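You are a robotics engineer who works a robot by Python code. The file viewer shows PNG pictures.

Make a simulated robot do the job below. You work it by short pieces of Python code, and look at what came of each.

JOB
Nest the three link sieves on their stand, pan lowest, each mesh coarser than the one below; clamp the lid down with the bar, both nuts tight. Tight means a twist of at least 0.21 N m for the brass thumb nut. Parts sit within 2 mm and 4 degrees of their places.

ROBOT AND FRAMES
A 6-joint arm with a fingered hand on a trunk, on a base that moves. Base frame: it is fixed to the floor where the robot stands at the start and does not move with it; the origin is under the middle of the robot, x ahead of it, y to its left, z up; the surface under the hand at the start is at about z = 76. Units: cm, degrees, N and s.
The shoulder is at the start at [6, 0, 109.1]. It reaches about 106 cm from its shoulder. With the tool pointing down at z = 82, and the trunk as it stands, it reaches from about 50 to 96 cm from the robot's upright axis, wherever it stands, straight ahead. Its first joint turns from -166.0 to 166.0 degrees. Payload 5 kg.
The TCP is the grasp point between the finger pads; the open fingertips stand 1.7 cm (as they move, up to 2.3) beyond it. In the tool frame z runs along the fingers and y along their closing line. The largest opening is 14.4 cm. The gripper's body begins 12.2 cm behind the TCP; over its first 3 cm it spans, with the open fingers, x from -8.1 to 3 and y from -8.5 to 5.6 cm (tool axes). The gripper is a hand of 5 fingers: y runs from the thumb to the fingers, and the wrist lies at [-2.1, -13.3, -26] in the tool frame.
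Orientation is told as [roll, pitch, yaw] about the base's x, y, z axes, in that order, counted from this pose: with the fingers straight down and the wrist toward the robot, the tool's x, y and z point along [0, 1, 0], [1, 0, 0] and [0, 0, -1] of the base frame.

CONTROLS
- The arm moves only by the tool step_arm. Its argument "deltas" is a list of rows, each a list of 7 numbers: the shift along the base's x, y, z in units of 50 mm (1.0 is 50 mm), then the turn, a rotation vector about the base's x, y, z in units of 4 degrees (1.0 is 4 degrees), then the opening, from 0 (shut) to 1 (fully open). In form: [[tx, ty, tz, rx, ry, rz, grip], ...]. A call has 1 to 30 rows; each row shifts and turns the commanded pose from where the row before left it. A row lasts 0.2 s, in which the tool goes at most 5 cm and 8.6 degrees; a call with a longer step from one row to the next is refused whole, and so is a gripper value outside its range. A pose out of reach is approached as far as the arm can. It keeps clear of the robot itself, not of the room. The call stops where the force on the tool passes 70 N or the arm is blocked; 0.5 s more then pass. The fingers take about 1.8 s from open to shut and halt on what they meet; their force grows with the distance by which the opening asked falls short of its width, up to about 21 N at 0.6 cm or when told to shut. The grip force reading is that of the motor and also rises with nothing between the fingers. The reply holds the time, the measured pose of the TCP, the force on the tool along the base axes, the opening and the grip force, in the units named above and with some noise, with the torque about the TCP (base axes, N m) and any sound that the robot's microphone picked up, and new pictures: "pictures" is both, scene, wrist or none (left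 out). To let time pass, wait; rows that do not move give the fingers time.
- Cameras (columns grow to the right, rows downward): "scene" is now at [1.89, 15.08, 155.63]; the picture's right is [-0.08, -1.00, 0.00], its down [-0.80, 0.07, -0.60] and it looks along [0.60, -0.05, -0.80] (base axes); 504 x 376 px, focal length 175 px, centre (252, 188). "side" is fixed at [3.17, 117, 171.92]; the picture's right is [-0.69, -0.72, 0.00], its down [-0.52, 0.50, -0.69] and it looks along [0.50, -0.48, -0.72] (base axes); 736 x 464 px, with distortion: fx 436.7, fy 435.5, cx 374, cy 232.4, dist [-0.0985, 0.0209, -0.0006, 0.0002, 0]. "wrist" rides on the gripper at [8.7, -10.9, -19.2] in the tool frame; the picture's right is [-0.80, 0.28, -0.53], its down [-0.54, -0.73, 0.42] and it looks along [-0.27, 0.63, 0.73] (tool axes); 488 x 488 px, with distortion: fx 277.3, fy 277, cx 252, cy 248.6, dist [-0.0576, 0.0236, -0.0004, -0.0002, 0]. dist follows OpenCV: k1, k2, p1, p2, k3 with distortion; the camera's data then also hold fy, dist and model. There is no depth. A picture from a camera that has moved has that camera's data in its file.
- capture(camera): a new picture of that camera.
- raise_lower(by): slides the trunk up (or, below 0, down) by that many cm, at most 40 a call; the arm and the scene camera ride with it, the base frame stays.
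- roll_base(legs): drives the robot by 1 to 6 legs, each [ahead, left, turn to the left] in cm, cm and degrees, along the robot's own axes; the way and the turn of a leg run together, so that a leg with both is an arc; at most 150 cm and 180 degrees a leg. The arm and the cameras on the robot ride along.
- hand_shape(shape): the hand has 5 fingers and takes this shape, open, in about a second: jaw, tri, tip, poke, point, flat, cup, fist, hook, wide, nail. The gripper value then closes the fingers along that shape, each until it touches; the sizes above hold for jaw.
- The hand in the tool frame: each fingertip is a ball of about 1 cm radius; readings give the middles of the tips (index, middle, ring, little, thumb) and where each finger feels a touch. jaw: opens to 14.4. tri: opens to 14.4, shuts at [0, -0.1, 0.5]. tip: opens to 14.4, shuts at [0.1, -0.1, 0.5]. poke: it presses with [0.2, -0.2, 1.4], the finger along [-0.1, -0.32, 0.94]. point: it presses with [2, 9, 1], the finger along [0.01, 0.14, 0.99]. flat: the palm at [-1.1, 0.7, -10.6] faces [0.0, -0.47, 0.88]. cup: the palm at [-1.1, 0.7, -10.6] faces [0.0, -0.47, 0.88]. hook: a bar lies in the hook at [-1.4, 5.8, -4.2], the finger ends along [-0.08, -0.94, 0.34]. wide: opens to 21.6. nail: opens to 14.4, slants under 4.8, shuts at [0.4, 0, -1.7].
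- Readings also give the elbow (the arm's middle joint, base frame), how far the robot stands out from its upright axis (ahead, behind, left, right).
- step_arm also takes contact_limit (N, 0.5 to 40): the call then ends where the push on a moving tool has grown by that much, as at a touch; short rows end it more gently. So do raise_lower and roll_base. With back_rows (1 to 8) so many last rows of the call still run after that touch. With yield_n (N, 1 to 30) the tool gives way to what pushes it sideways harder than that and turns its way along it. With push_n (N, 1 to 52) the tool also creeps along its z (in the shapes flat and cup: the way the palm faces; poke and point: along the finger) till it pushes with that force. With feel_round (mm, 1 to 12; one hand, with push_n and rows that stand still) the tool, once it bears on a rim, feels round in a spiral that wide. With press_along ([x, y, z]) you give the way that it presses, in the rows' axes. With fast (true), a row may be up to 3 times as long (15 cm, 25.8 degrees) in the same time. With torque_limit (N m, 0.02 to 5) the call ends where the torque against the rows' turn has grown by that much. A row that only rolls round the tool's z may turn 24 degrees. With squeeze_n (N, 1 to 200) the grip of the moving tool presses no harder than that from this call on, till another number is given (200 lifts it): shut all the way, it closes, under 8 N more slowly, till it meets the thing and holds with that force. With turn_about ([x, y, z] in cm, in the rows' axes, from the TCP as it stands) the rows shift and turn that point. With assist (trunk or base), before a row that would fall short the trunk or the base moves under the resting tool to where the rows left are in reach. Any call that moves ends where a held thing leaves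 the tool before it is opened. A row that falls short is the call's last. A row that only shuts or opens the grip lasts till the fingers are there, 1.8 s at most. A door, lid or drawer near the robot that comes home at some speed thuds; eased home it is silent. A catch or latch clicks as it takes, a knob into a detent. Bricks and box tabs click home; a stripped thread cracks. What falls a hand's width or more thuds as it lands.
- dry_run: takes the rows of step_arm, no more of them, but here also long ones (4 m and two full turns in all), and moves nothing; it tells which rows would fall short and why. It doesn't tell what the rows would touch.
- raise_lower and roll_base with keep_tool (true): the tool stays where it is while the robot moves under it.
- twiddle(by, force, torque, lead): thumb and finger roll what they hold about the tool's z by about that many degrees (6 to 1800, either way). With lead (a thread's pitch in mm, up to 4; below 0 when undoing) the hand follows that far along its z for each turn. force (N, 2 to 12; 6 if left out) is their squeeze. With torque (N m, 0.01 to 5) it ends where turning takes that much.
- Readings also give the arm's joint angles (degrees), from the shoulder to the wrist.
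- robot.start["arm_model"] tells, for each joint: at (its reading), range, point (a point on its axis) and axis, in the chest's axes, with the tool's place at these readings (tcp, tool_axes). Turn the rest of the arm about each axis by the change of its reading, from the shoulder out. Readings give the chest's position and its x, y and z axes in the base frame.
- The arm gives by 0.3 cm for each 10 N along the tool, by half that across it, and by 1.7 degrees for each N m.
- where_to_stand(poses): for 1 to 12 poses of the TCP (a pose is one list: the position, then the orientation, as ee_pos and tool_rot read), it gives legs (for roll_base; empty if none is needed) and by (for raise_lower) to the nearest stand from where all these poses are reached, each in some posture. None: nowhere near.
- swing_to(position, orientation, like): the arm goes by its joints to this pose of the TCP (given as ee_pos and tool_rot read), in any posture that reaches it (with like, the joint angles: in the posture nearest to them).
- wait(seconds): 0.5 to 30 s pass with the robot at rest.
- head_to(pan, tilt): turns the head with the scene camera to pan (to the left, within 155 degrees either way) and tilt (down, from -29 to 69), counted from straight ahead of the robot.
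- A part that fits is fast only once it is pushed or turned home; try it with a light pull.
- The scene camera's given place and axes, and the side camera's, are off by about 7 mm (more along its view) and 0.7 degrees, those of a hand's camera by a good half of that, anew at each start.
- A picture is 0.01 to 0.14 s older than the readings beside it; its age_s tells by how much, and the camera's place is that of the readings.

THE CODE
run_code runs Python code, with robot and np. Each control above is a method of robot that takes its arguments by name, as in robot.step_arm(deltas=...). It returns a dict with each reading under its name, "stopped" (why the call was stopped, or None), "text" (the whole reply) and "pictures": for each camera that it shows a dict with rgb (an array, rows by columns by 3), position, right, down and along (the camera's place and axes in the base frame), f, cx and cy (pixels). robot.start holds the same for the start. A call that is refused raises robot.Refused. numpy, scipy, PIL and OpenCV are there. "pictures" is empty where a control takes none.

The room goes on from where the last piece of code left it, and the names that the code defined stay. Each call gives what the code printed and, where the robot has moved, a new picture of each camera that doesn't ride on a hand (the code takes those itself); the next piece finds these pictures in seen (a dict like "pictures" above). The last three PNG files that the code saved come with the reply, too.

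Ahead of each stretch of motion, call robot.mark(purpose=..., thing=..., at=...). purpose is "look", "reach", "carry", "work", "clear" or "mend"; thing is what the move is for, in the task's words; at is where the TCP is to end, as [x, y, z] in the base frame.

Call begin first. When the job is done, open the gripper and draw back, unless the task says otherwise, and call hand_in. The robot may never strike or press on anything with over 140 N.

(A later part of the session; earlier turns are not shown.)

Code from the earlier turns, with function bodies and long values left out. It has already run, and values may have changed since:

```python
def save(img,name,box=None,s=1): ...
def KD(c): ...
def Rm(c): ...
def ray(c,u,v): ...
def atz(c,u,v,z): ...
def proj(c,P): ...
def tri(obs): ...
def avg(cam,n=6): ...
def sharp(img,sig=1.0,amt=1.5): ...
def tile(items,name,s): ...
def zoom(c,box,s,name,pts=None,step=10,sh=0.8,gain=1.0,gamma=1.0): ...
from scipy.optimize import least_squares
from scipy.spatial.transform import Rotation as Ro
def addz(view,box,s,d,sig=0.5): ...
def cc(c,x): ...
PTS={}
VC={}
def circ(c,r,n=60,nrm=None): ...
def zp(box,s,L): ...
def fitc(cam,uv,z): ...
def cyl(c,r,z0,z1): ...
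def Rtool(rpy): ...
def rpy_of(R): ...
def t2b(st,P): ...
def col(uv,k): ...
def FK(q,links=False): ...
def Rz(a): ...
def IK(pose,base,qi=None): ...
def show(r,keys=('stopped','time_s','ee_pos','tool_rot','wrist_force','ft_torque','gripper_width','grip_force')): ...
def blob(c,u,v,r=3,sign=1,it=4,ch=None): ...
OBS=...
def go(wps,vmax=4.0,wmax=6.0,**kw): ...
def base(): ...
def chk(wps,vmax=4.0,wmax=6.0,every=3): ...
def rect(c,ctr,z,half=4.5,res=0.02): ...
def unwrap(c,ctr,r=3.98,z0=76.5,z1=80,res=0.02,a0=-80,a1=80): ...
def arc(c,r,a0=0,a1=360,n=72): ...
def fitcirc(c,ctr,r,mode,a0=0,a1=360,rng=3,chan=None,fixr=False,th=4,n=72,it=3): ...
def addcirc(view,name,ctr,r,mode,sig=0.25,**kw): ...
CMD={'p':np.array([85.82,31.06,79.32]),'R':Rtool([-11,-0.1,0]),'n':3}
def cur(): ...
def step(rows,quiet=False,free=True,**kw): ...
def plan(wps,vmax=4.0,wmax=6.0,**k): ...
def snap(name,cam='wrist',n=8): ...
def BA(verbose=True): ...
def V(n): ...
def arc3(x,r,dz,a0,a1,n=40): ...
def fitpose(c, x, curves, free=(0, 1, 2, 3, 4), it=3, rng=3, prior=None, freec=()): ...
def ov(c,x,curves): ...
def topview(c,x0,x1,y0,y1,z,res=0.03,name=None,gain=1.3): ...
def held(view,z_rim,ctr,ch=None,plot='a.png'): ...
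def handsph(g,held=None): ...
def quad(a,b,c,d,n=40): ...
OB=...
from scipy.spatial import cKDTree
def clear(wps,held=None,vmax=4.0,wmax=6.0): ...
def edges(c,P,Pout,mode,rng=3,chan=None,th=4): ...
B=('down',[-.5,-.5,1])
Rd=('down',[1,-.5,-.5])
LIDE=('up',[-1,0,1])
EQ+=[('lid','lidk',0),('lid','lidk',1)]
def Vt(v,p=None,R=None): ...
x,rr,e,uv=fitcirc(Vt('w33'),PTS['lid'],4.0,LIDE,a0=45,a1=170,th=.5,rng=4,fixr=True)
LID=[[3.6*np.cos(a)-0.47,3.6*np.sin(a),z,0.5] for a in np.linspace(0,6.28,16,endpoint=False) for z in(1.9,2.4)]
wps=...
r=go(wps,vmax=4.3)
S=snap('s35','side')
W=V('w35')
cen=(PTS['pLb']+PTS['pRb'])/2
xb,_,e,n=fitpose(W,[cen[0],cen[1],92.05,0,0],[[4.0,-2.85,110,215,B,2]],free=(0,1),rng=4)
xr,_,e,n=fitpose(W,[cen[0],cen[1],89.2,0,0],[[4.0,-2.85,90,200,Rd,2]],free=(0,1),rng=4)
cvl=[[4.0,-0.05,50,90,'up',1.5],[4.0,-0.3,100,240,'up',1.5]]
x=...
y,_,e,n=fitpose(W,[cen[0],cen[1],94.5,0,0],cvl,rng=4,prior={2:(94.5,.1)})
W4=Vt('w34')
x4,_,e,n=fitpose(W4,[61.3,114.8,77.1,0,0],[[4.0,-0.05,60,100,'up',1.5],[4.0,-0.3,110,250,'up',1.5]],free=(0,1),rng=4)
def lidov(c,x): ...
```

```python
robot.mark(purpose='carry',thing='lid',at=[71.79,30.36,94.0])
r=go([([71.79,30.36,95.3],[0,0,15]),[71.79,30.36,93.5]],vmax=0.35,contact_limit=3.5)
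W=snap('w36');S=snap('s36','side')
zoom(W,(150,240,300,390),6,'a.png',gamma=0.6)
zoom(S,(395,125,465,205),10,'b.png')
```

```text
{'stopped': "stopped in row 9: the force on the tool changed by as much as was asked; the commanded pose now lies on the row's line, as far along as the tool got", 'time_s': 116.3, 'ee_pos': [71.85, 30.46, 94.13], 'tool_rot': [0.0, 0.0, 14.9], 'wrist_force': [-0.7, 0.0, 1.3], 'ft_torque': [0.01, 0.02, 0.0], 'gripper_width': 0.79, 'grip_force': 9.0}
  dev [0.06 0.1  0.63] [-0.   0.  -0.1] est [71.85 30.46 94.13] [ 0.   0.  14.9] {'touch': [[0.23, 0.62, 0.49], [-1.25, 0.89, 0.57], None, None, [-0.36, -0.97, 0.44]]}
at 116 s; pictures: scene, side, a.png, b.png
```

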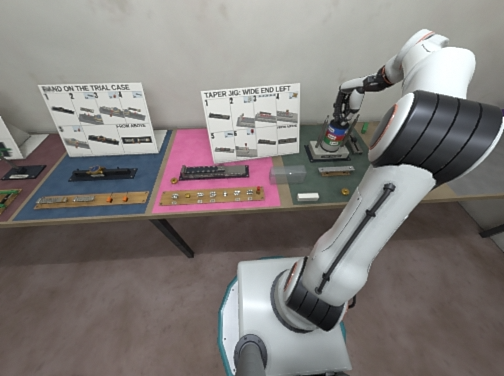

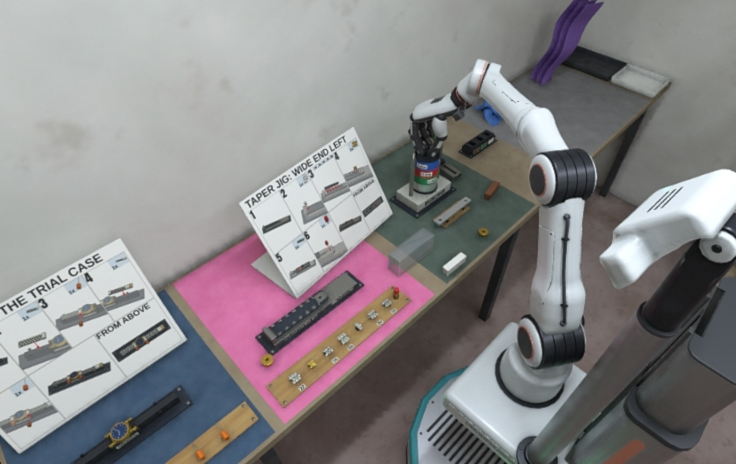

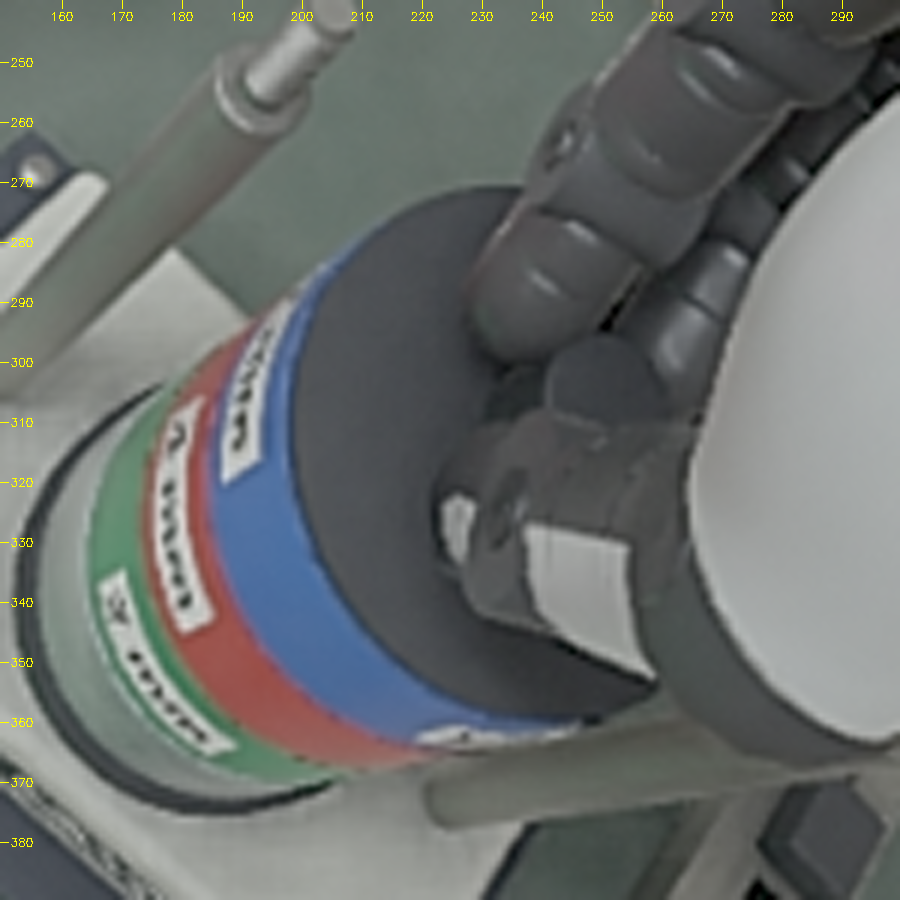

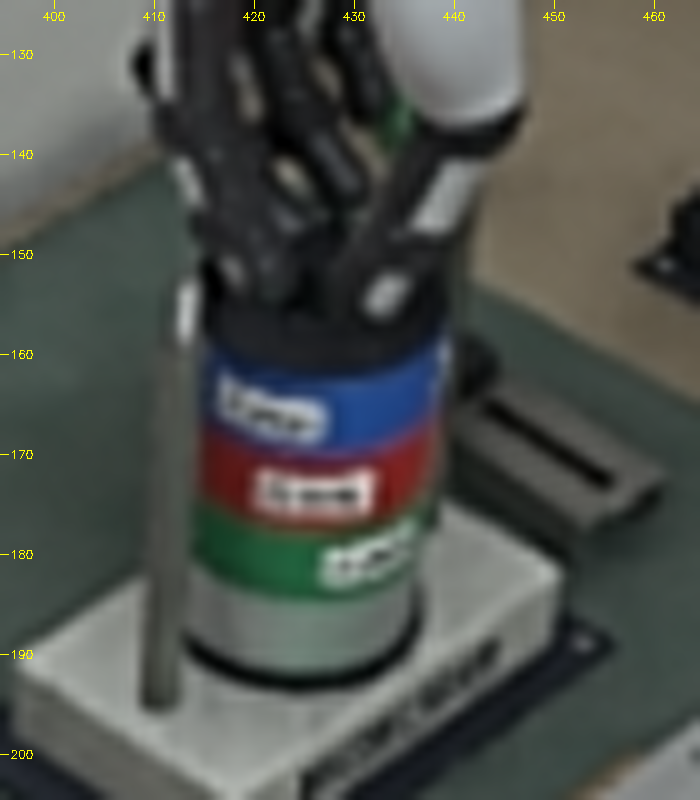

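```python
robot.mark(purpose='clear',thing='lid',at=[71.3,30.4,99.5])
r=step([[0,0,0,0,0,0,0.12],[0,0,0,0,0,0,0.22],[0,0,0,0,0,0,0.3],[0,0,0,0,0,0,0.3]],quiet=True)
r=go([([71.7,30.4,97],[0,0,15],0.32),([70.2,30.4,99.8],[0,0,12],0.34)],vmax=2.2)
W=snap('w37');S=snap('s37','side',16)
print('ring',fitcirc(W,[cen[0],cen[1],cen[2]],4.32,'up',a0=70,a1=200,fixr=True)[:3])
xb,_,e,n=fitpose(W,[cen[0],cen[1],92.05,0,0],[[4.0,-2.85,110,215,B,2]],free=(0,1),rng=4);print('blue',xb,e,n)
cvl2=[[4.0,-0.03,-60,70,'up',1.5],[4.0,-0.3,100,200,'up',1.5]]
y,_,e,n=fitpose(W,[cen[0],cen[1],92.3,0,0],cvl2,rng=3);print('lid',y,e,n)
zoom(W,(120,220,290,390),6,'a.png',ov(W,y,cvl2+[[1.1,1.7,0,360]]),gamma=0.6)
save(W['rgb'],'b.png',None,2.3)
save(np.vstack([topview(V('w8'),55,63,20.5,40,78.05,0.017),topview(V('w11'),55,63,20.5,40,78.05,0.017)]),'c.png')
```

```text
{'stopped': None, 'time_s': 120.0, 'ee_pos': [70.28, 30.62, 99.65], 'tool_rot': [-0.4, -0.2, 12.1], 'wrist_force': [0.5, -0.1, -0.2], 'ft_torque': [-0.06, 0.04, -0.02], 'gripper_width': 4.81, 'grip_force': 0.0}
  dev [ 0.08  0.22 -0.15] [-0.35 -0.28  0.1 ] est [70.23 30.47 99.75] [-0.13 -0.07 12.03] {}
ring (array([71.6 , 30.13, 79.9 ]), 4.32, 0.012)
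blue [71.73 30.08 92.05  0.    0.  ] 0.011 [25]
lid [71.75 30.01 92.39  0.09 -0.5 ] 0.01 [32, 22]
at 120 s; pictures: scene, side, a.png, b.png, c.png
```

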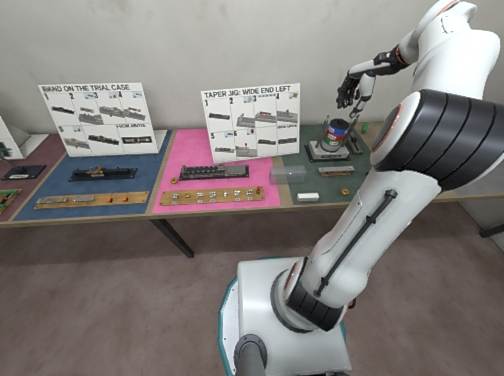

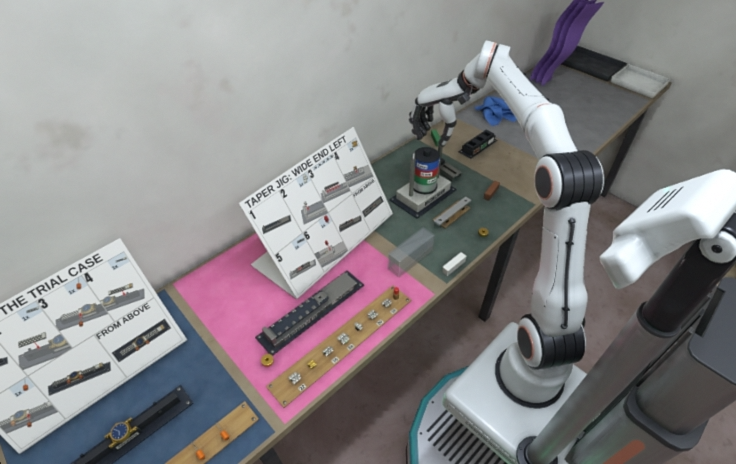

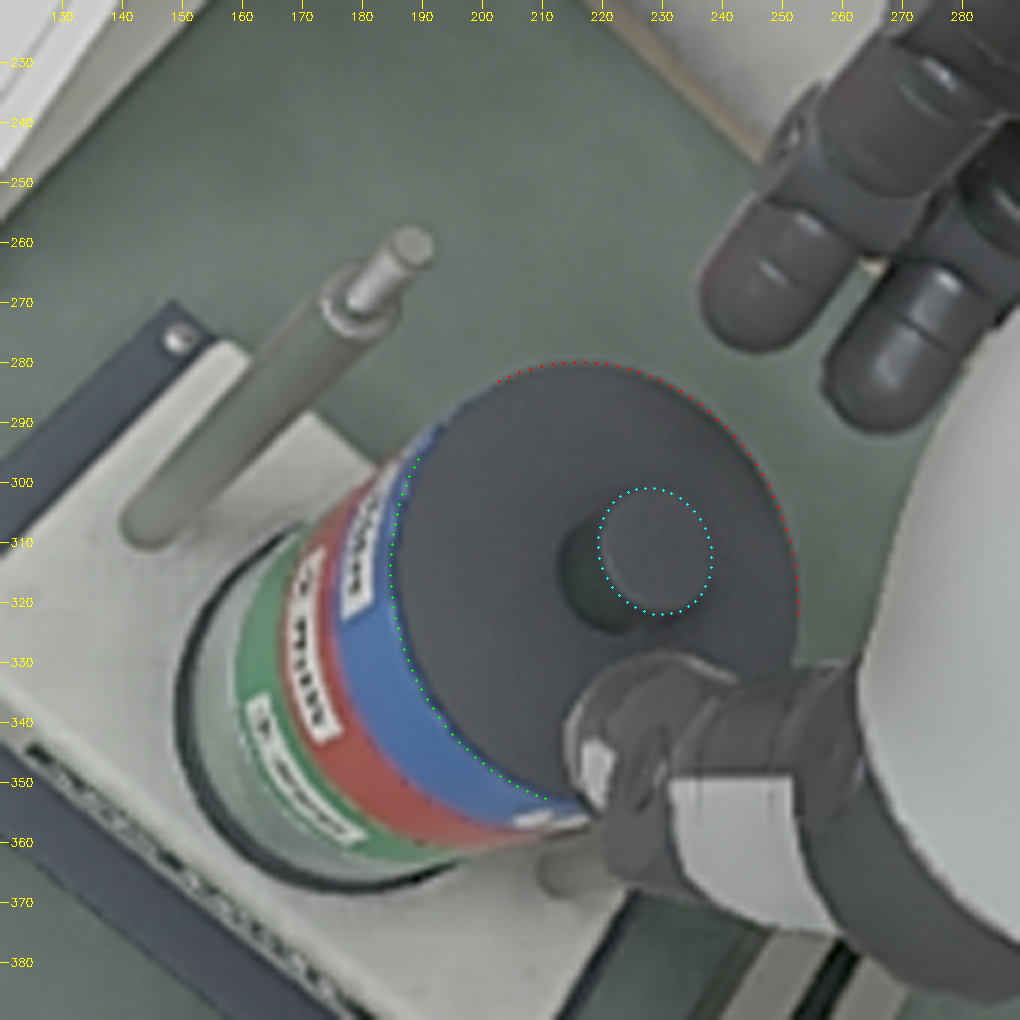

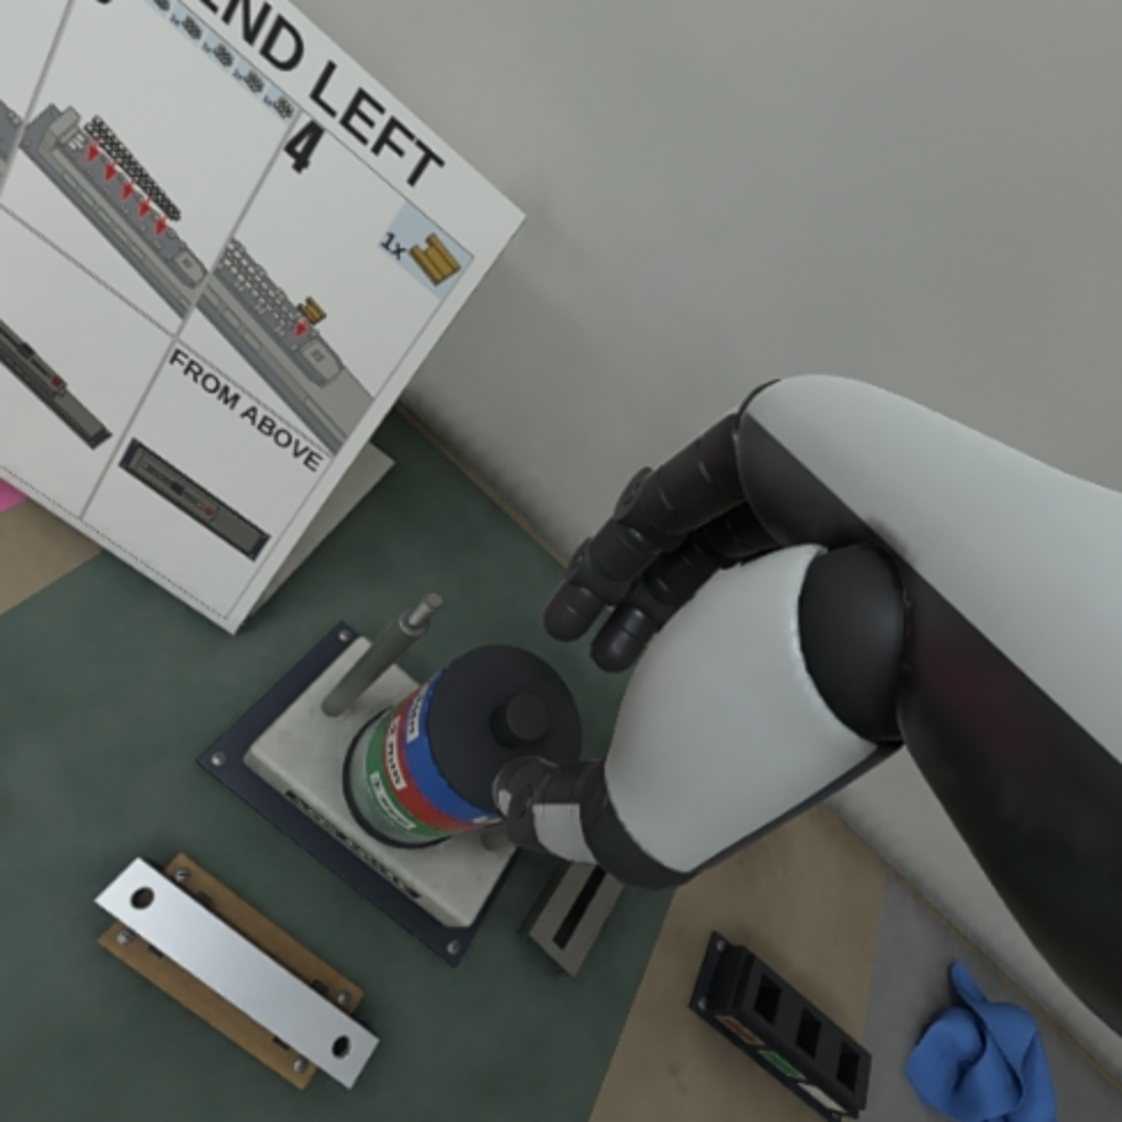

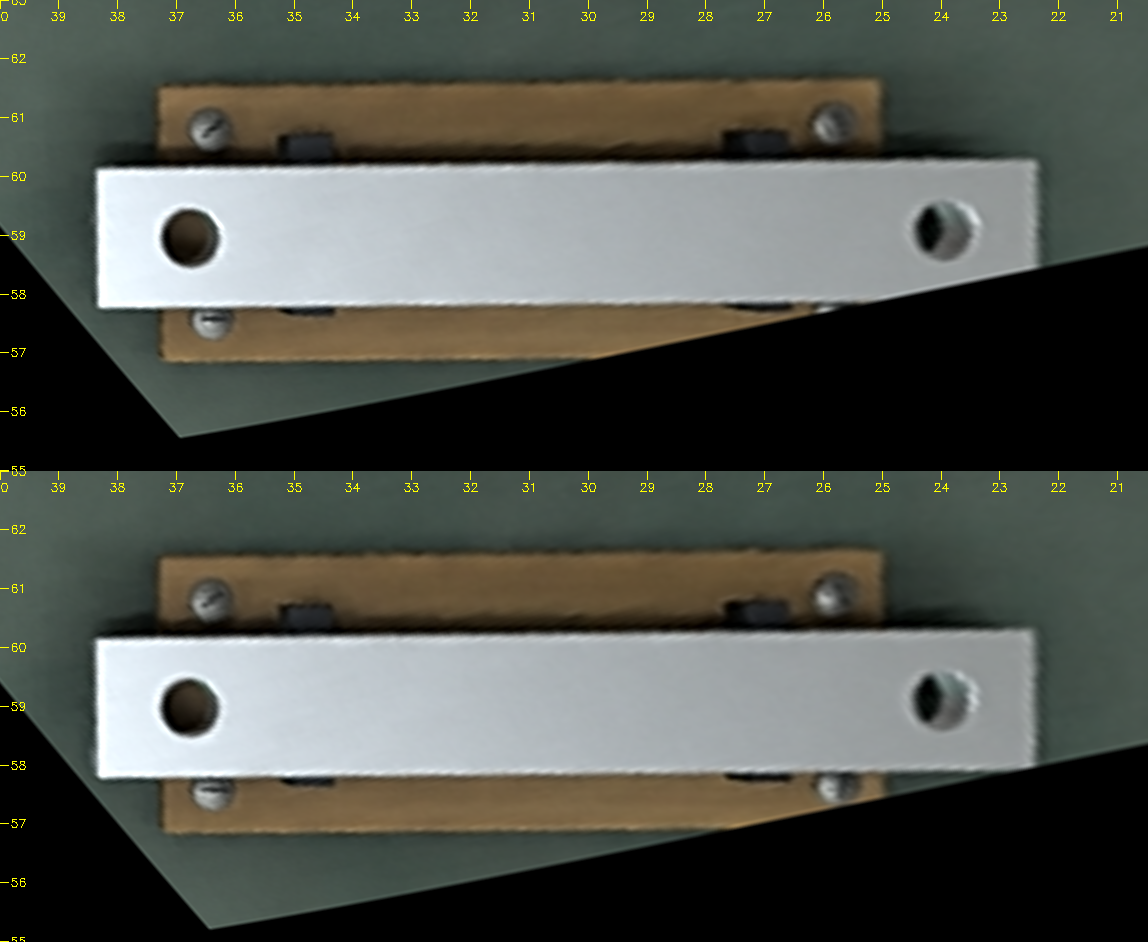

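```python
OB['stack']=np.vstack([circ([cen[0],cen[1],z],4.0,40) for z in np.arange(80,92.5,0.4)]+[circ([cen[0],cen[1],92.35],k,40) for k in(1.5,2,2.5,3,3.5)]+[circ([cen[0],cen[1],z],1.1,12) for z in(93,93.5,94.05)])
OB['block']=quad([66.9,38.1,79.9],[67.1,21.8,79.9],[76.5,21.9,79.9],[76.4,38.2,79.9])
OT={k:cKDTree(v) for k,v in OB.items()}
addz('w37',(120,220),6,dict(sBL=(179,338),pLb=(149,522),pLt=(412,244),pLs=(361,301)),0.6)
addz('w37',(0,0),2.3,dict(sFL=(218,759),sFR=(454,947),hL=(142,898),hR=(342,1047),b1=(139,857),b2=(94,901),b3=(351,1089),b4=(380,1041),taBR=(233,634),taTR=(526,215)),0.6)
robot.mark(purpose='reach',thing='bar',at=[59.03,30.68,78.28])
wps=[([64,30.6,98.8],[0,0,6],0.33),([59.4,30.7,91],[0,0,1.5],0.32),([59.0,30.68,82.5],[0,0,0.6],0.32)]
clear(wps);chk(wps,every=4)
r=go(wps,vmax=3.5)
W=snap('w38')
zoom(W,(110,200,370,460),4.2,'a.png',gamma=0.8)
```

```text
postL 4.1 [68.9 30.5 99.7] [0.9 3.5 0.5]
postR 3.6 [67.6 30.5 99.6] [-3.9  3.5  0. ]
stack 1.6 [59.1 30.7 87.6] [-1.6  5.8 -4.7]
block 3.8 [59.  30.7 82.5] [-1.6  3.4  0.6]
[70.2 30.5 99.7 -0.1 -0.1 12.   0.3] [ 34.  17.  73.   7.  77. -74.] 0.0 j6 [ 58.  26. 126.] 0.118
[61.2 30.7 95.9  0.   0.   3.3  0.3] [ 39.   2.  97.  11.  65. -71.] 0.0 j6 [ 48.  28. 122.] 0.141
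[59.  30.7 83.7  0.   0.   0.6  0.3] [ 40.   3. 113.  25.  47. -76.] 0.0 j6 [ 46.  28. 110.] 0.109
[59.  30.7 82.5  0.   0.   0.6  0.3] [ 40.   4. 114.  27.  45. -77.] 0.0 j6 [ 46.  28. 109.] 0.106
9 rows
{'stopped': None, 'time_s': 122.9, 'ee_pos': [58.94, 30.73, 82.38], 'tool_rot': [0.1, -0.1, 0.5], 'wrist_force': [1.2, -0.7, 0.4], 'ft_torque': [0.01, 0.01, 0.01], 'gripper_width': 4.67, 'grip_force': 0.0}
  dev [-0.06  0.05 -0.12] [ 0.1 -0.1 -0.1] est [58.98 30.69 82.47] [ 0.02 -0.03  0.58] {}
at 123 s; pictures: scene, side, a.png
```

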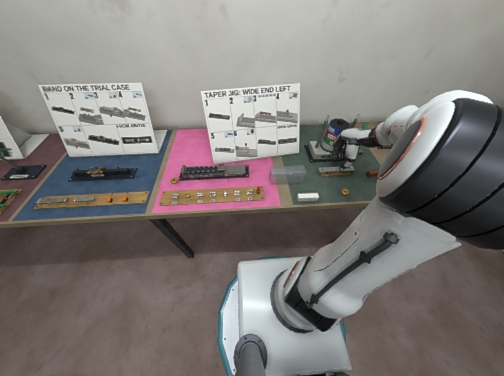

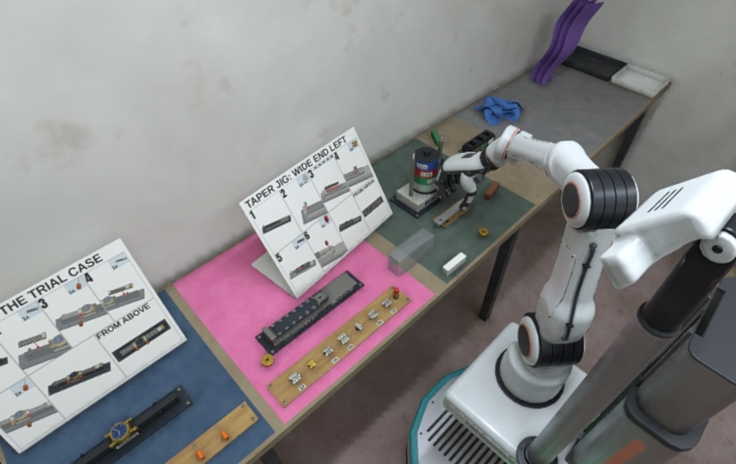

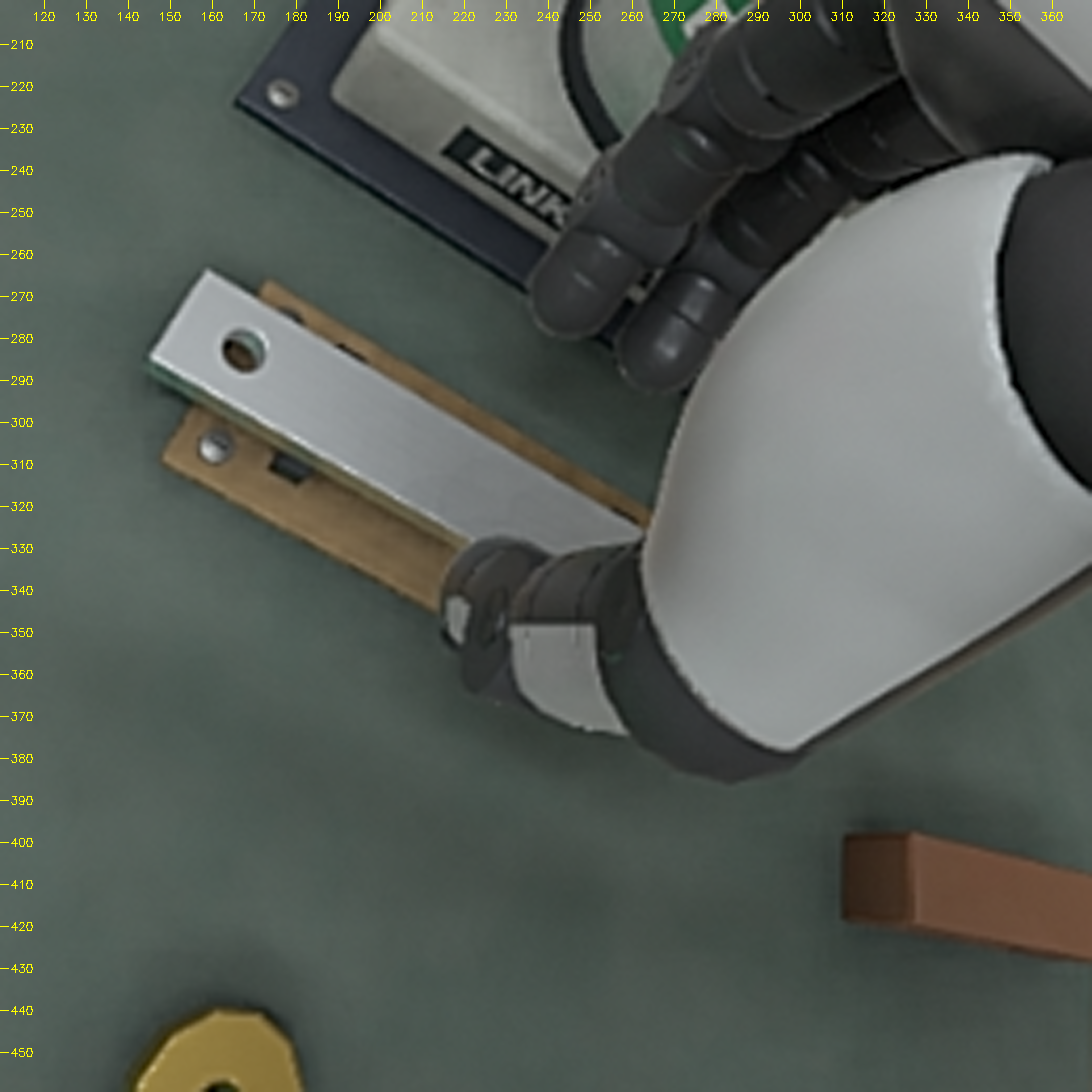

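```python
addz('w38',(110,200),4.2,dict(sFL=(282,93),hL=(244,351),b1=(208,268),b2=(149,355),hsF=(216,446),hpFL=(161,460)),0.5)
addz('w3',(65,365),8,dict(hsF=(157,357),hpFL=(78,387)),0.6)
addz('w8',(0,0),2.3,dict(hsF=(79,1041),hpFL=(32,1059)),0.6)
BA(['hL','hR','b1','b2','b3','b4','hsF','hpFL','pLt','pRt','pLs','nut1'])
W=V('w38');print(VC['w38'])
ln=lambda a,b,n=30:np.linspace(a,b,n)
pts=col(proj(W,ln(PTS['b2'],PTS['b3'])),0)+col(proj(W,ln(PTS['b2'],PTS['b3'])-[0,0,0.6]),1)+col(proj(W,ln(PTS['b2'],PTS['b3'])-[0,0,0.8]),2)+col(proj(W,circ(PTS['hL'],0.5,20)),0)
zoom(W,(138,255,228,340),12,'a.png',pts,gamma=0.7)
print(atz(Vt('w38'),*zp((110,200),4.2,[(244,351)])[0],PTS['hL'][2]))
```

```text
side [ 0.01 -0.36  0.11 -0.19  0.21 -0.27] [0.33 0.39 0.22 0.17 0.15 0.1 ]
scene [ 0.16  0.05 -0.17  0.19  0.15  0.6 ] [0.35 0.41 0.35 0.27 0.2  0.18]
wrist [ 0.23  0.29 -0.    0.19 -0.02  0.17] [0.18 0.22 0.18 0.1  0.1  0.09]
pLt [71.63 36.37 96.3 ] [0.22 0.2  0.16]
pLs [71.63 36.36 94.02] [0.22 0.2  0.16]
pRt [71.78 23.4  96.3 ] [0.23 0.21 0.16]
hL [58.91 36.66 78.05] [0.22 0.2  0.17]
hR [59.07 23.77 78.05] [0.23 0.21 0.17]
nut1 [46.84 30.5  77.59] [0.24 0.22 0.21]
b1 [60.12 38.24 78.05] [0.22 0.2  0.17]
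b2 [57.75 38.24 78.05] [0.22 0.2  0.17]
b3 [57.86 22.23 78.05] [0.23 0.21 0.17]
b4 [60.25 22.26 78.05] [0.23 0.21 0.17]
hsF [57.33 35.98 76.66] [0.22 0.2  0.21]
hpFL [56.59 36.8  76.31] [0.22 0.2  0.21]
cost 42.16846351229816 533 []
[ 0.03 -0.01  0.03 -0.   -0.02  0.02]
[58.97 36.69 78.05]
at 123 s; pictures: a.png
```

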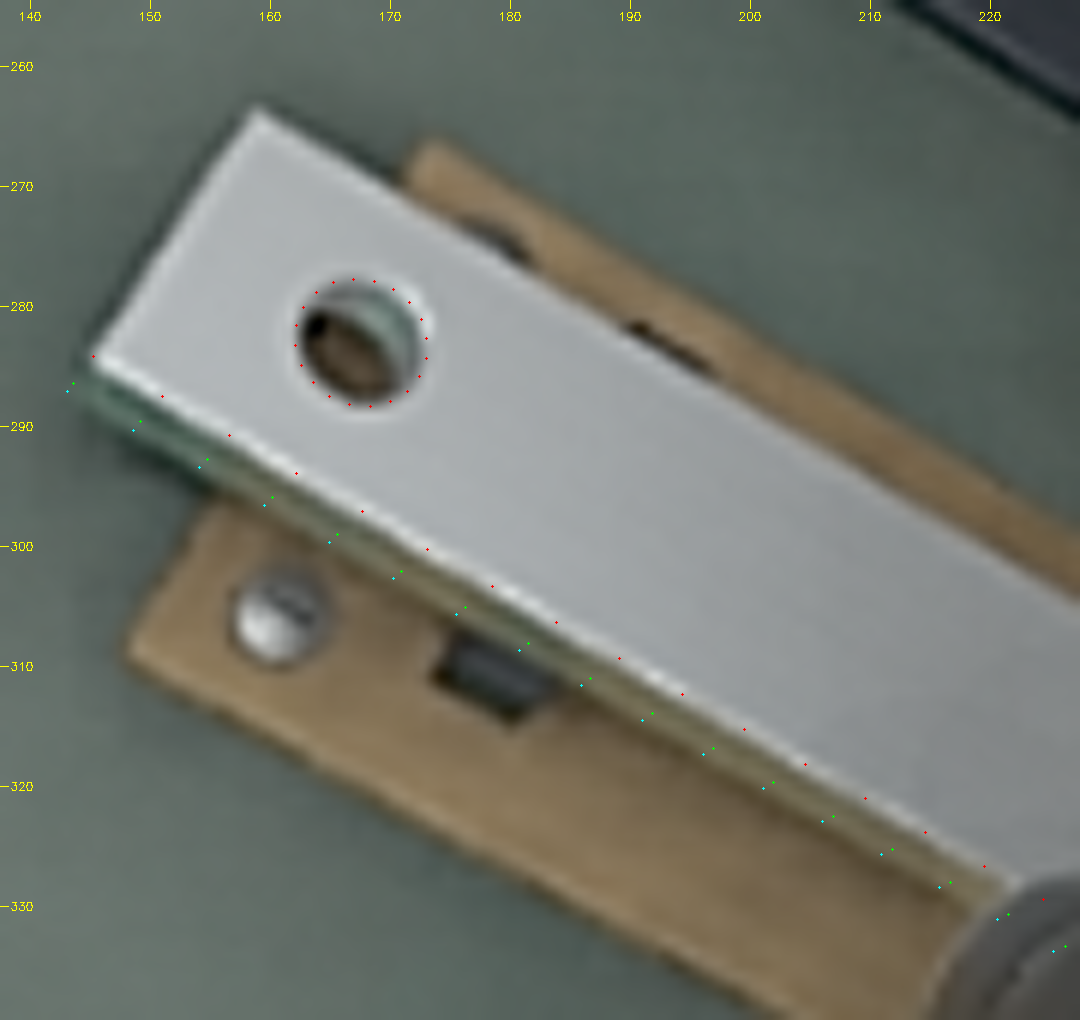

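```python
robot.mark(purpose='reach',thing='bar',at=[59.0,30.55,78.2])
r=go([([59.0,30.55,80],[0,0,0.6],0.30),([59.0,30.55,78.2],None,0.28)],vmax=0.8,contact_limit=3)
W=snap('w39')
def hole(c,P,r=0.5,rng=4): return fitcirc(c,P,r,'up',rng=rng,a0=90,a1=290,n=30,fixr=True,th=3)[:3]
h=hole(Vt('w39'),PTS['hL']);print(h)
if np.linalg.norm(h[0]-PTS['hL'])<0.35 and h[2]<0.04:
    r=step([[0,0,0,0,0,0,0.09]]*2,squeeze_n=12);print(r['fingertips'])
    W=snap('w40');print(hole(Vt('w40'),PTS['hL']))
zoom(W,(150,220,320,390),6,'a.png',gamma=0.8)
```

```text
{'stopped': None, 'time_s': 125.2, 'ee_pos': [59.07, 30.57, 78.16], 'tool_rot': [0.2, -0.1, 0.5], 'wrist_force': [0.4, -0.4, -0.5], 'ft_torque': [-0.01, -0.03, -0.01], 'gripper_width': 4.22, 'grip_force': 0.0}
  dev [ 0.07  0.02 -0.04] [ 0.2 -0.1 -0.1] est [59.01 30.55 78.19] [ 0.04 -0.02  0.58] {}
(array([58.89, 36.78, 78.05]), 0.5, 0.009)
{'stopped': None, 'time_s': 126.5, 'ee_pos': [59.12, 30.59, 78.17], 'tool_rot': [0.0, -0.1, 0.7], 'wrist_force': [1.1, 0.7, 0.5], 'ft_torque': [0.01, 0.02, 0.06], 'gripper_width': 2.39, 'grip_force': 12.1}
  dev [ 0.11  0.04 -0.02] [-0.04 -0.08  0.12] est [59.04 30.56 78.19] [ 0.03 -0.04  0.6 ] {'mean force': [0.61, 0.16, -0.13], 'touch': [[0.74, 1.29, 0.46], [-1.43, 1.15, 0.53], [-4.3, 1.52, 0.94], None, [0.02, -1.08, 0.45]]}
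[[0.81, 2.12, 0.49], [-1.6, 2.03, 0.52], [-3.92, 2.01, 0.14], [-5.99, 2.02, -1.7], [0.13, -1.99, 0.29]]
(array([59.31, 36.79, 78.05]), 0.5, 0.001)
at 127 s; pictures: scene, side, a.png
```

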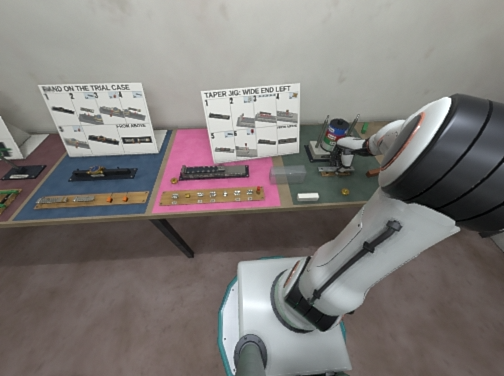

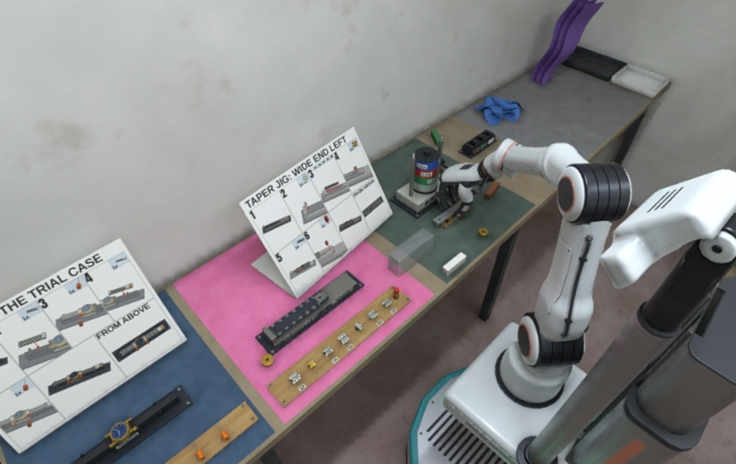

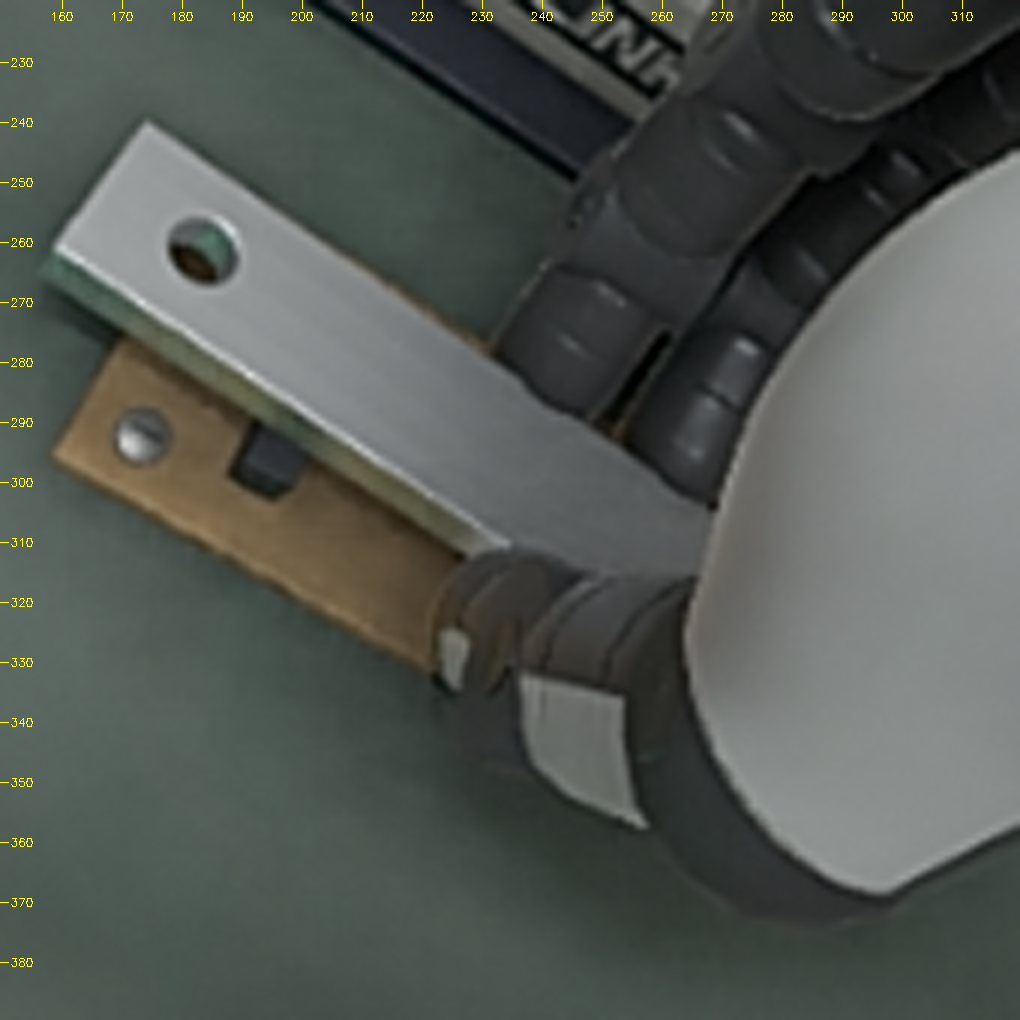

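```python
BAR=[[x-0.35,y,0.55,0.45] for x in np.arange(-7.6,7.7,0.8) for y in(-.8,.8)]
robot.mark(purpose='carry',thing='bar',at=[71.6,30.2,95.0])
wps=[([59.0,30.55,83],[0,0,0.6]),([59.6,30.5,93],[0,0,1.5]),([64.5,30.35,99.6],[0,0,2.7]),([70,30.22,99.9],[0,0,3.3]),([71.6,30.2,98.2],[0,0,3.4])]
clear(wps,BAR)
r=go(wps,vmax=3.0);print(r['fingertips'])
W=snap('w41');S=snap('s41','side',16);C=snap('sc41','scene',16)
zoom(W,(130,220,320,400),5.5,'a.png',gamma=0.8)
zoom(S,(395,110,465,190),12,'b.png')
zoom(C,(310,85,380,150),13,'c.png')
```

```text
postL 1.2 [71.6 30.2 98.2] [6.4 0.8 0.6]
postR 1.2 [71.6 30.2 98.2] [-6.4 -0.8  0.6]
stack 2.2 [59.  30.6 78.2] [-1.7  5.3 -7.4]
block 3.0 [59.  30.6 78.2] [-1.6  5.  -4.7]
{'stopped': None, 'time_s': 129.9, 'ee_pos': [71.53, 30.12, 98.28], 'tool_rot': [0.1, 0.1, 3.6], 'wrist_force': [-0.6, -0.1, -0.9], 'ft_torque': [-0.02, 0.02, -0.01], 'gripper_width': 2.27, 'grip_force': 12.0}
  dev [-0.07 -0.08  0.08] [0.09 0.11 0.2 ] est [71.59 30.18 98.22] [0.02 0.02 3.44] {'touch': [[0.81, 1.27, 0.51], [-1.52, 1.08, 0.52], [-3.87, 1.05, 0.39], None, [0.07, -1.17, 0.42]]}
[[0.81, 2.12, 0.49], [-1.6, 2.03, 0.52], [-3.89, 1.76, -0.01], [-6.02, 1.84, -1.72], [0.13, -1.99, 0.29]]
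at 130 s; pictures: scene, side, a.png, b.png, c.png
```

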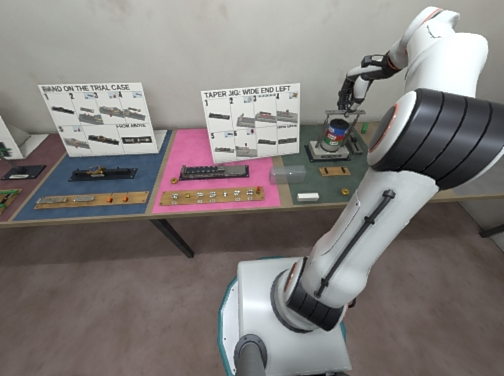

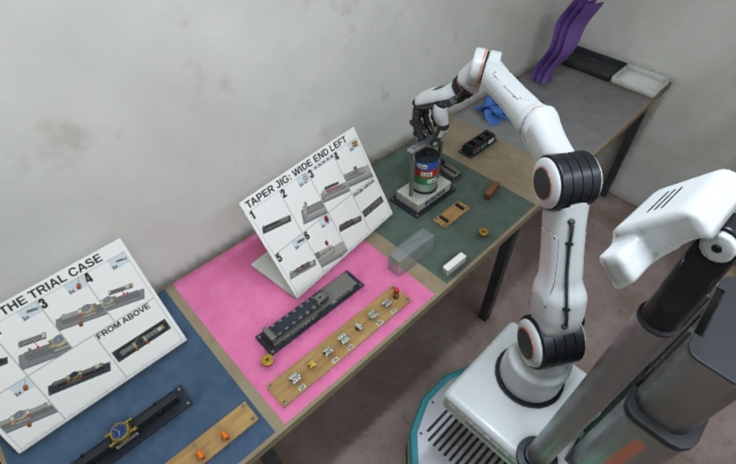

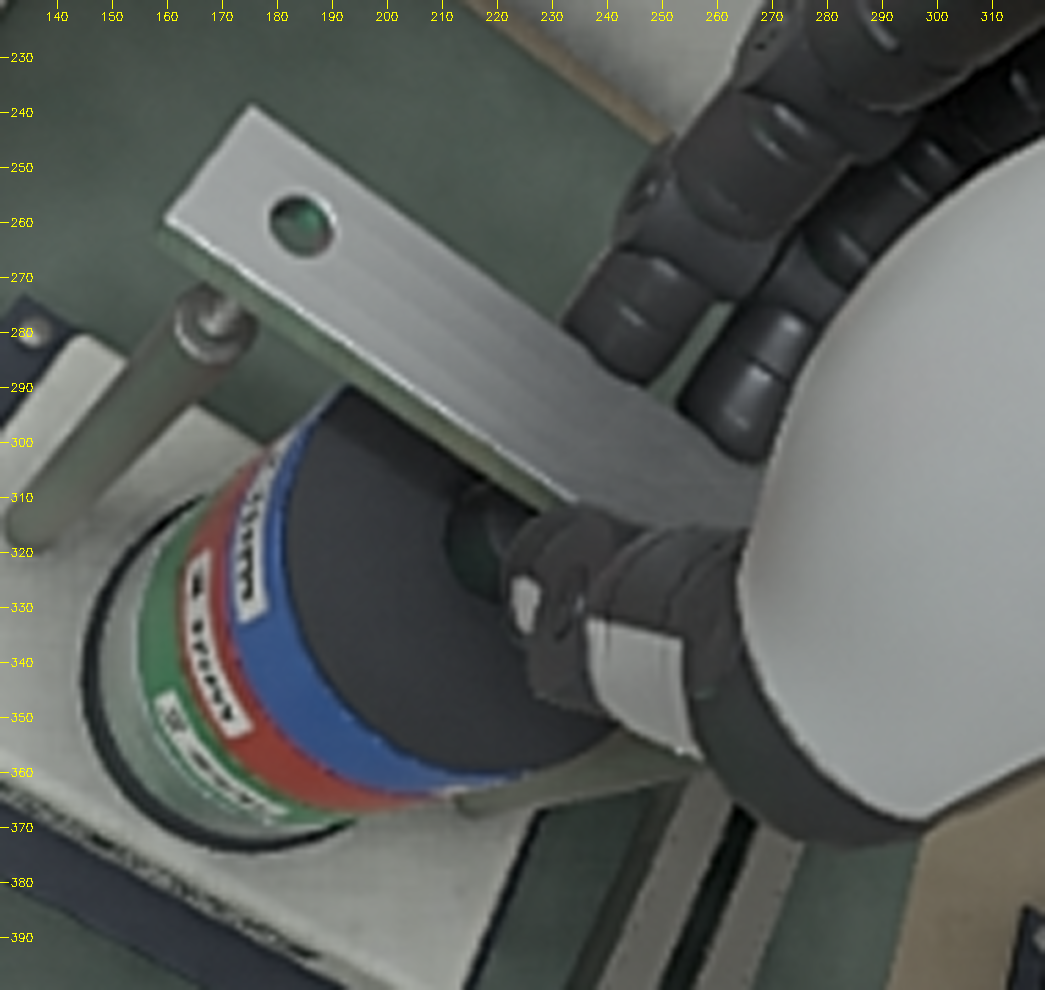

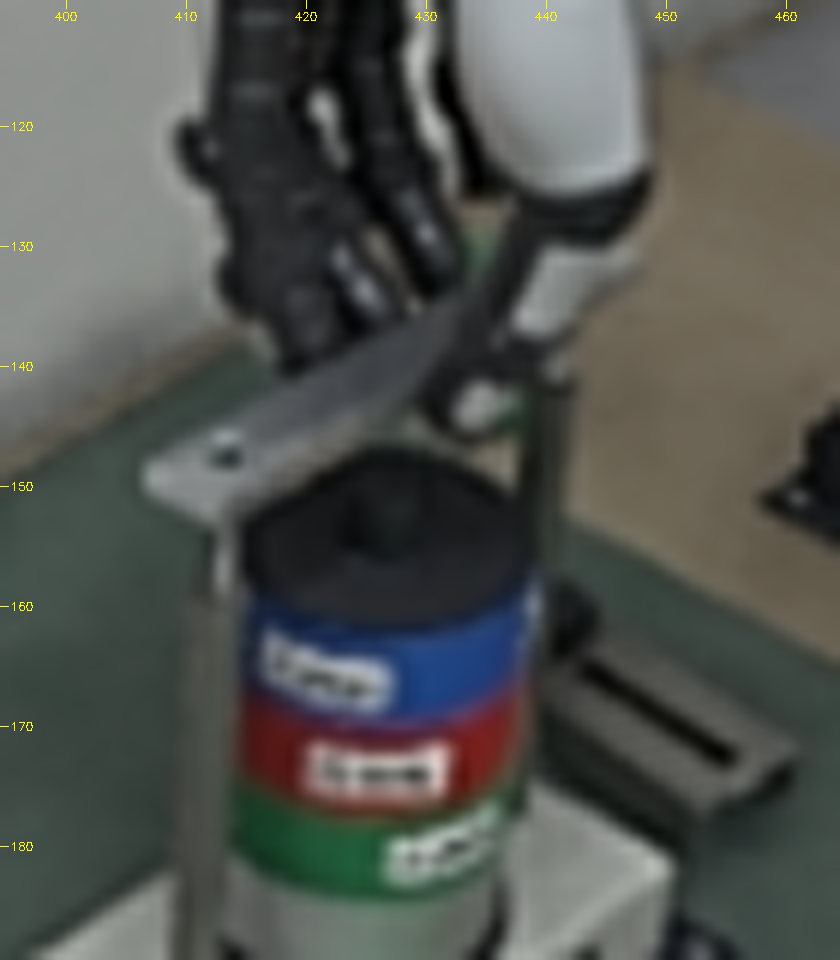

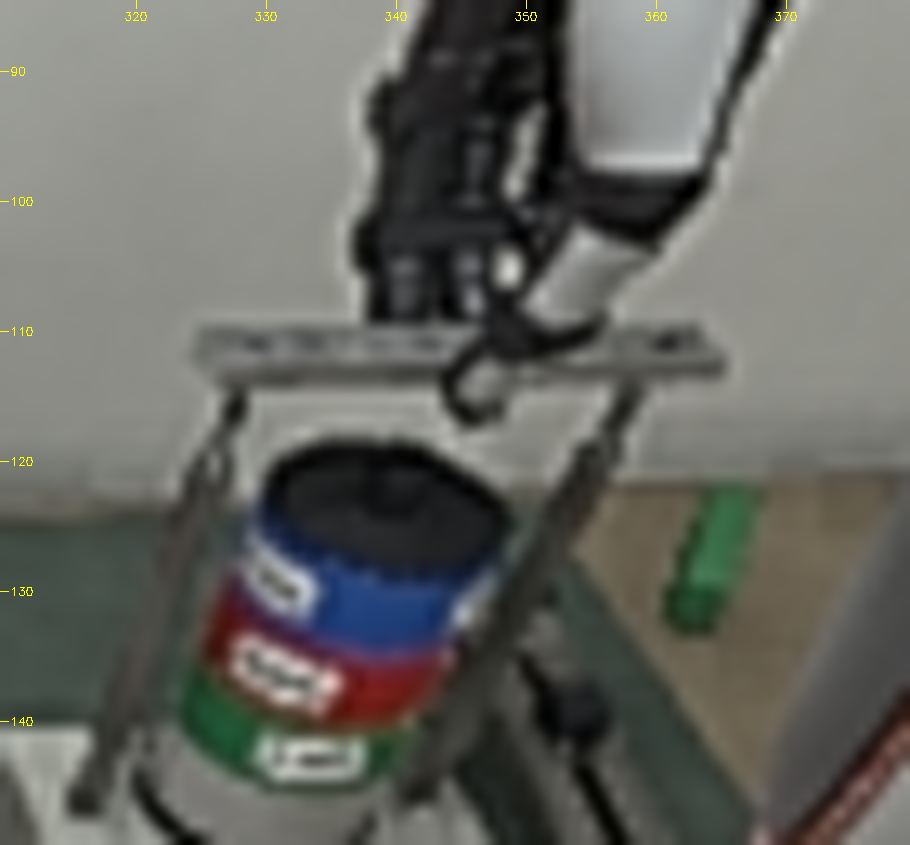

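```python
addz('w41',(130,220),5.5,dict(sBL=(36,332),pLb=(31,526),pLs=(215,324)),0.6)
save(V('w41')['rgb'],'c.png',None,2.3)
for v in('w41','w37','w35','w11','w8','w15','w21','w27','w30'):
    a0=70 if v in('w41','w37','w35') else 45
    addcirc(v,'ring',[71.7,30,79.9],4.32,'up',a0=a0,a1=190,fixr=True,sig=0.5)
EQ+=[('ring','pLb',2)];PTS.pop('ring',None)
OBS[:]=[o for o in OBS if not(o[1]=='ring' and o[0] in('w15','w21','w27','w30'))]
BA(['pLt','pRt','pLs','ring'])
def barpts(x,P): return np.array(x[:3])+np.atleast_2d(P)@Ro.from_euler('xyz',x[3:6],degrees=True).as_matrix().T
BE=[(ln([1.2,7.7,0],[1.2,2.4,0],25),[1,0,0],'down'),(ln([-1.2,7.7,0],[-1.2,1.6,0],25),[-1,0,0],'down'),(ln([-1,8,0],[1,8,0],10),[0,1,0],'down')]
def fitbar(c,x,prior,extra=(),it=3,rng=5):
    x=np.array(x,float)
    for k in range(it):
        E=[]
        for P,nv,mode in BE:
            uv,ok=edges(c,barpts(x,P),barpts(x,P+0.1*np.array(nv)),mode,rng if k==0 else 2,None,3);E.append(uv[ok])
        H=arc([0,6.47,0],0.5,100,300,20);uv,ok=edges(c,barpts(x,H),barpts(x,arc([0,6.47,0],0.6,100,300,20)),'up',3 if k==0 else 1.5,None,3);Hh=uv[ok]
        RE=[np.array([ray(c,u,v) for u,v in e]) for e in E];RH=np.array([ray(c,u,v) for u,v in Hh])
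        def f(y):
            R=Ro.from_euler('xyz',y[3:6],degrees=True).as_matrix();o=(np.array(c['position'])-y[:3])@R
            def pl(D): d=D@R;return o+d*(-o[2]/d[:,2])[:,None]
            r=[(pl(RE[0])[:,0]-1.2-y[6])/.02,(pl(RE[1])[:,0]+1.2+y[6])/.02,(pl(RE[2])[:,1]-8-y[6])/.02,(np.linalg.norm(pl(RH)[:,:2]-[0,6.47],axis=1)-.5+y[6])/.02]
            r.append([(y[i]-m)/s for i,(m,s) in prior.items()]);r.append([y[6]/0.02])
            for cam,P,uv,sg in extra: r.append((proj(cam,barpts(y,P))[0]-uv)/sg)
            return np.concatenate(r)
        s=least_squares(f,np.append(x[:6],0),loss='soft_l1');x=s.x
    return x,np.sqrt(np.diag(np.linalg.inv(s.jac.T@s.jac)))
for v in('w39','w40'):
    x,sd=fitbar(Vt(v),[59,30.25,78.05,0,0,0.6 if v=='w39' else -2.5],{2:(78.05,.05),3:(0,3),4:(0,3)});print(v,x,sd)
W=V('w41');print(VC['w41'],W['position'],Vt('w41')['position'])
for pr in ({2:(98.08,.05),3:(0,3),4:(0,3)},{2:(98.08,.05),3:(0,.1),4:(0,.1)}):
    x,sd=fitbar(W,[71.7,29.9,98.08,0,0,-1],pr);print('w41',x,sd,barpts(x,[[0,6.47,0],[0,-6.47,0]]))
box=np.vstack([ln([a,8,z],[a,-8,z],33) for a,z in((1.2,0),(-1.2,0),(-1.2,-.8))]+[circ([0,k,0],.5,10) for k in(6.47,-6.47)])
posts=np.array([PTS['pLt'],PTS['pRt'],PTS['pLs']])
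zoom(V('sc41'),(318,100,372,128),20,'a.png',col(proj(V('sc41'),barpts(x,box)),0)+col(proj(V('sc41'),posts),1))
zoom(V('s41'),(402,122,455,165),20,'b.png',col(proj(V('s41'),barpts(x,box)),0)+col(proj(V('s41'),posts),1))
```

```text
side [-0.01 -0.38  0.1  -0.18  0.21 -0.27] [0.33 0.39 0.22 0.17 0.15 0.1 ]
scene [ 0.15  0.05 -0.16  0.19  0.16  0.6 ] [0.35 0.41 0.35 0.27 0.2  0.18]
wrist [ 0.23  0.27 -0.01  0.2  -0.01  0.18] [0.18 0.21 0.18 0.1  0.1  0.08]
pLt [71.63 36.4  96.31] [0.22 0.2  0.16]
pLs [71.63 36.39 94.03] [0.22 0.2  0.16]
pRt [71.78 23.45 96.31] [0.23 0.2  0.16]
ring [71.71 29.93 79.95] [0.22 0.2  0.17]
cost 43.4011568076007 558 []
w39 [58.85 30.37 78.16  1.54  2.99  1.42  0.03] [0.07 0.01 0.13 0.83 0.57 0.5  0.  ]
w40 [58.93 30.38 78.23  0.87  3.87 -1.62  0.02] [0.08 0.01 0.15 0.85 0.57 0.53 0.  ]
[ 0.03  0.   -0.01  0.03  0.01  0.  ] [ 60.1   37.86 117.44] [ 60.08  37.86 117.42]
w41 [71.5  30.02 98.17  2.49  4.41  0.97  0.02] [0.07 0.01 0.11 0.76 0.48 0.5  0.  ] [[71.41 36.48 98.45]
 [71.59 23.55 97.89]]
w41 [71.57 30.01 98.05  0.01  0.92 -0.71 -0.  ] [0.04 0.01 0.06 0.1  0.81 0.12 0.01] [[71.65 36.48 98.05]
 [71.49 23.54 98.05]]
at 130 s; pictures: c.png, a.png, b.png
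```

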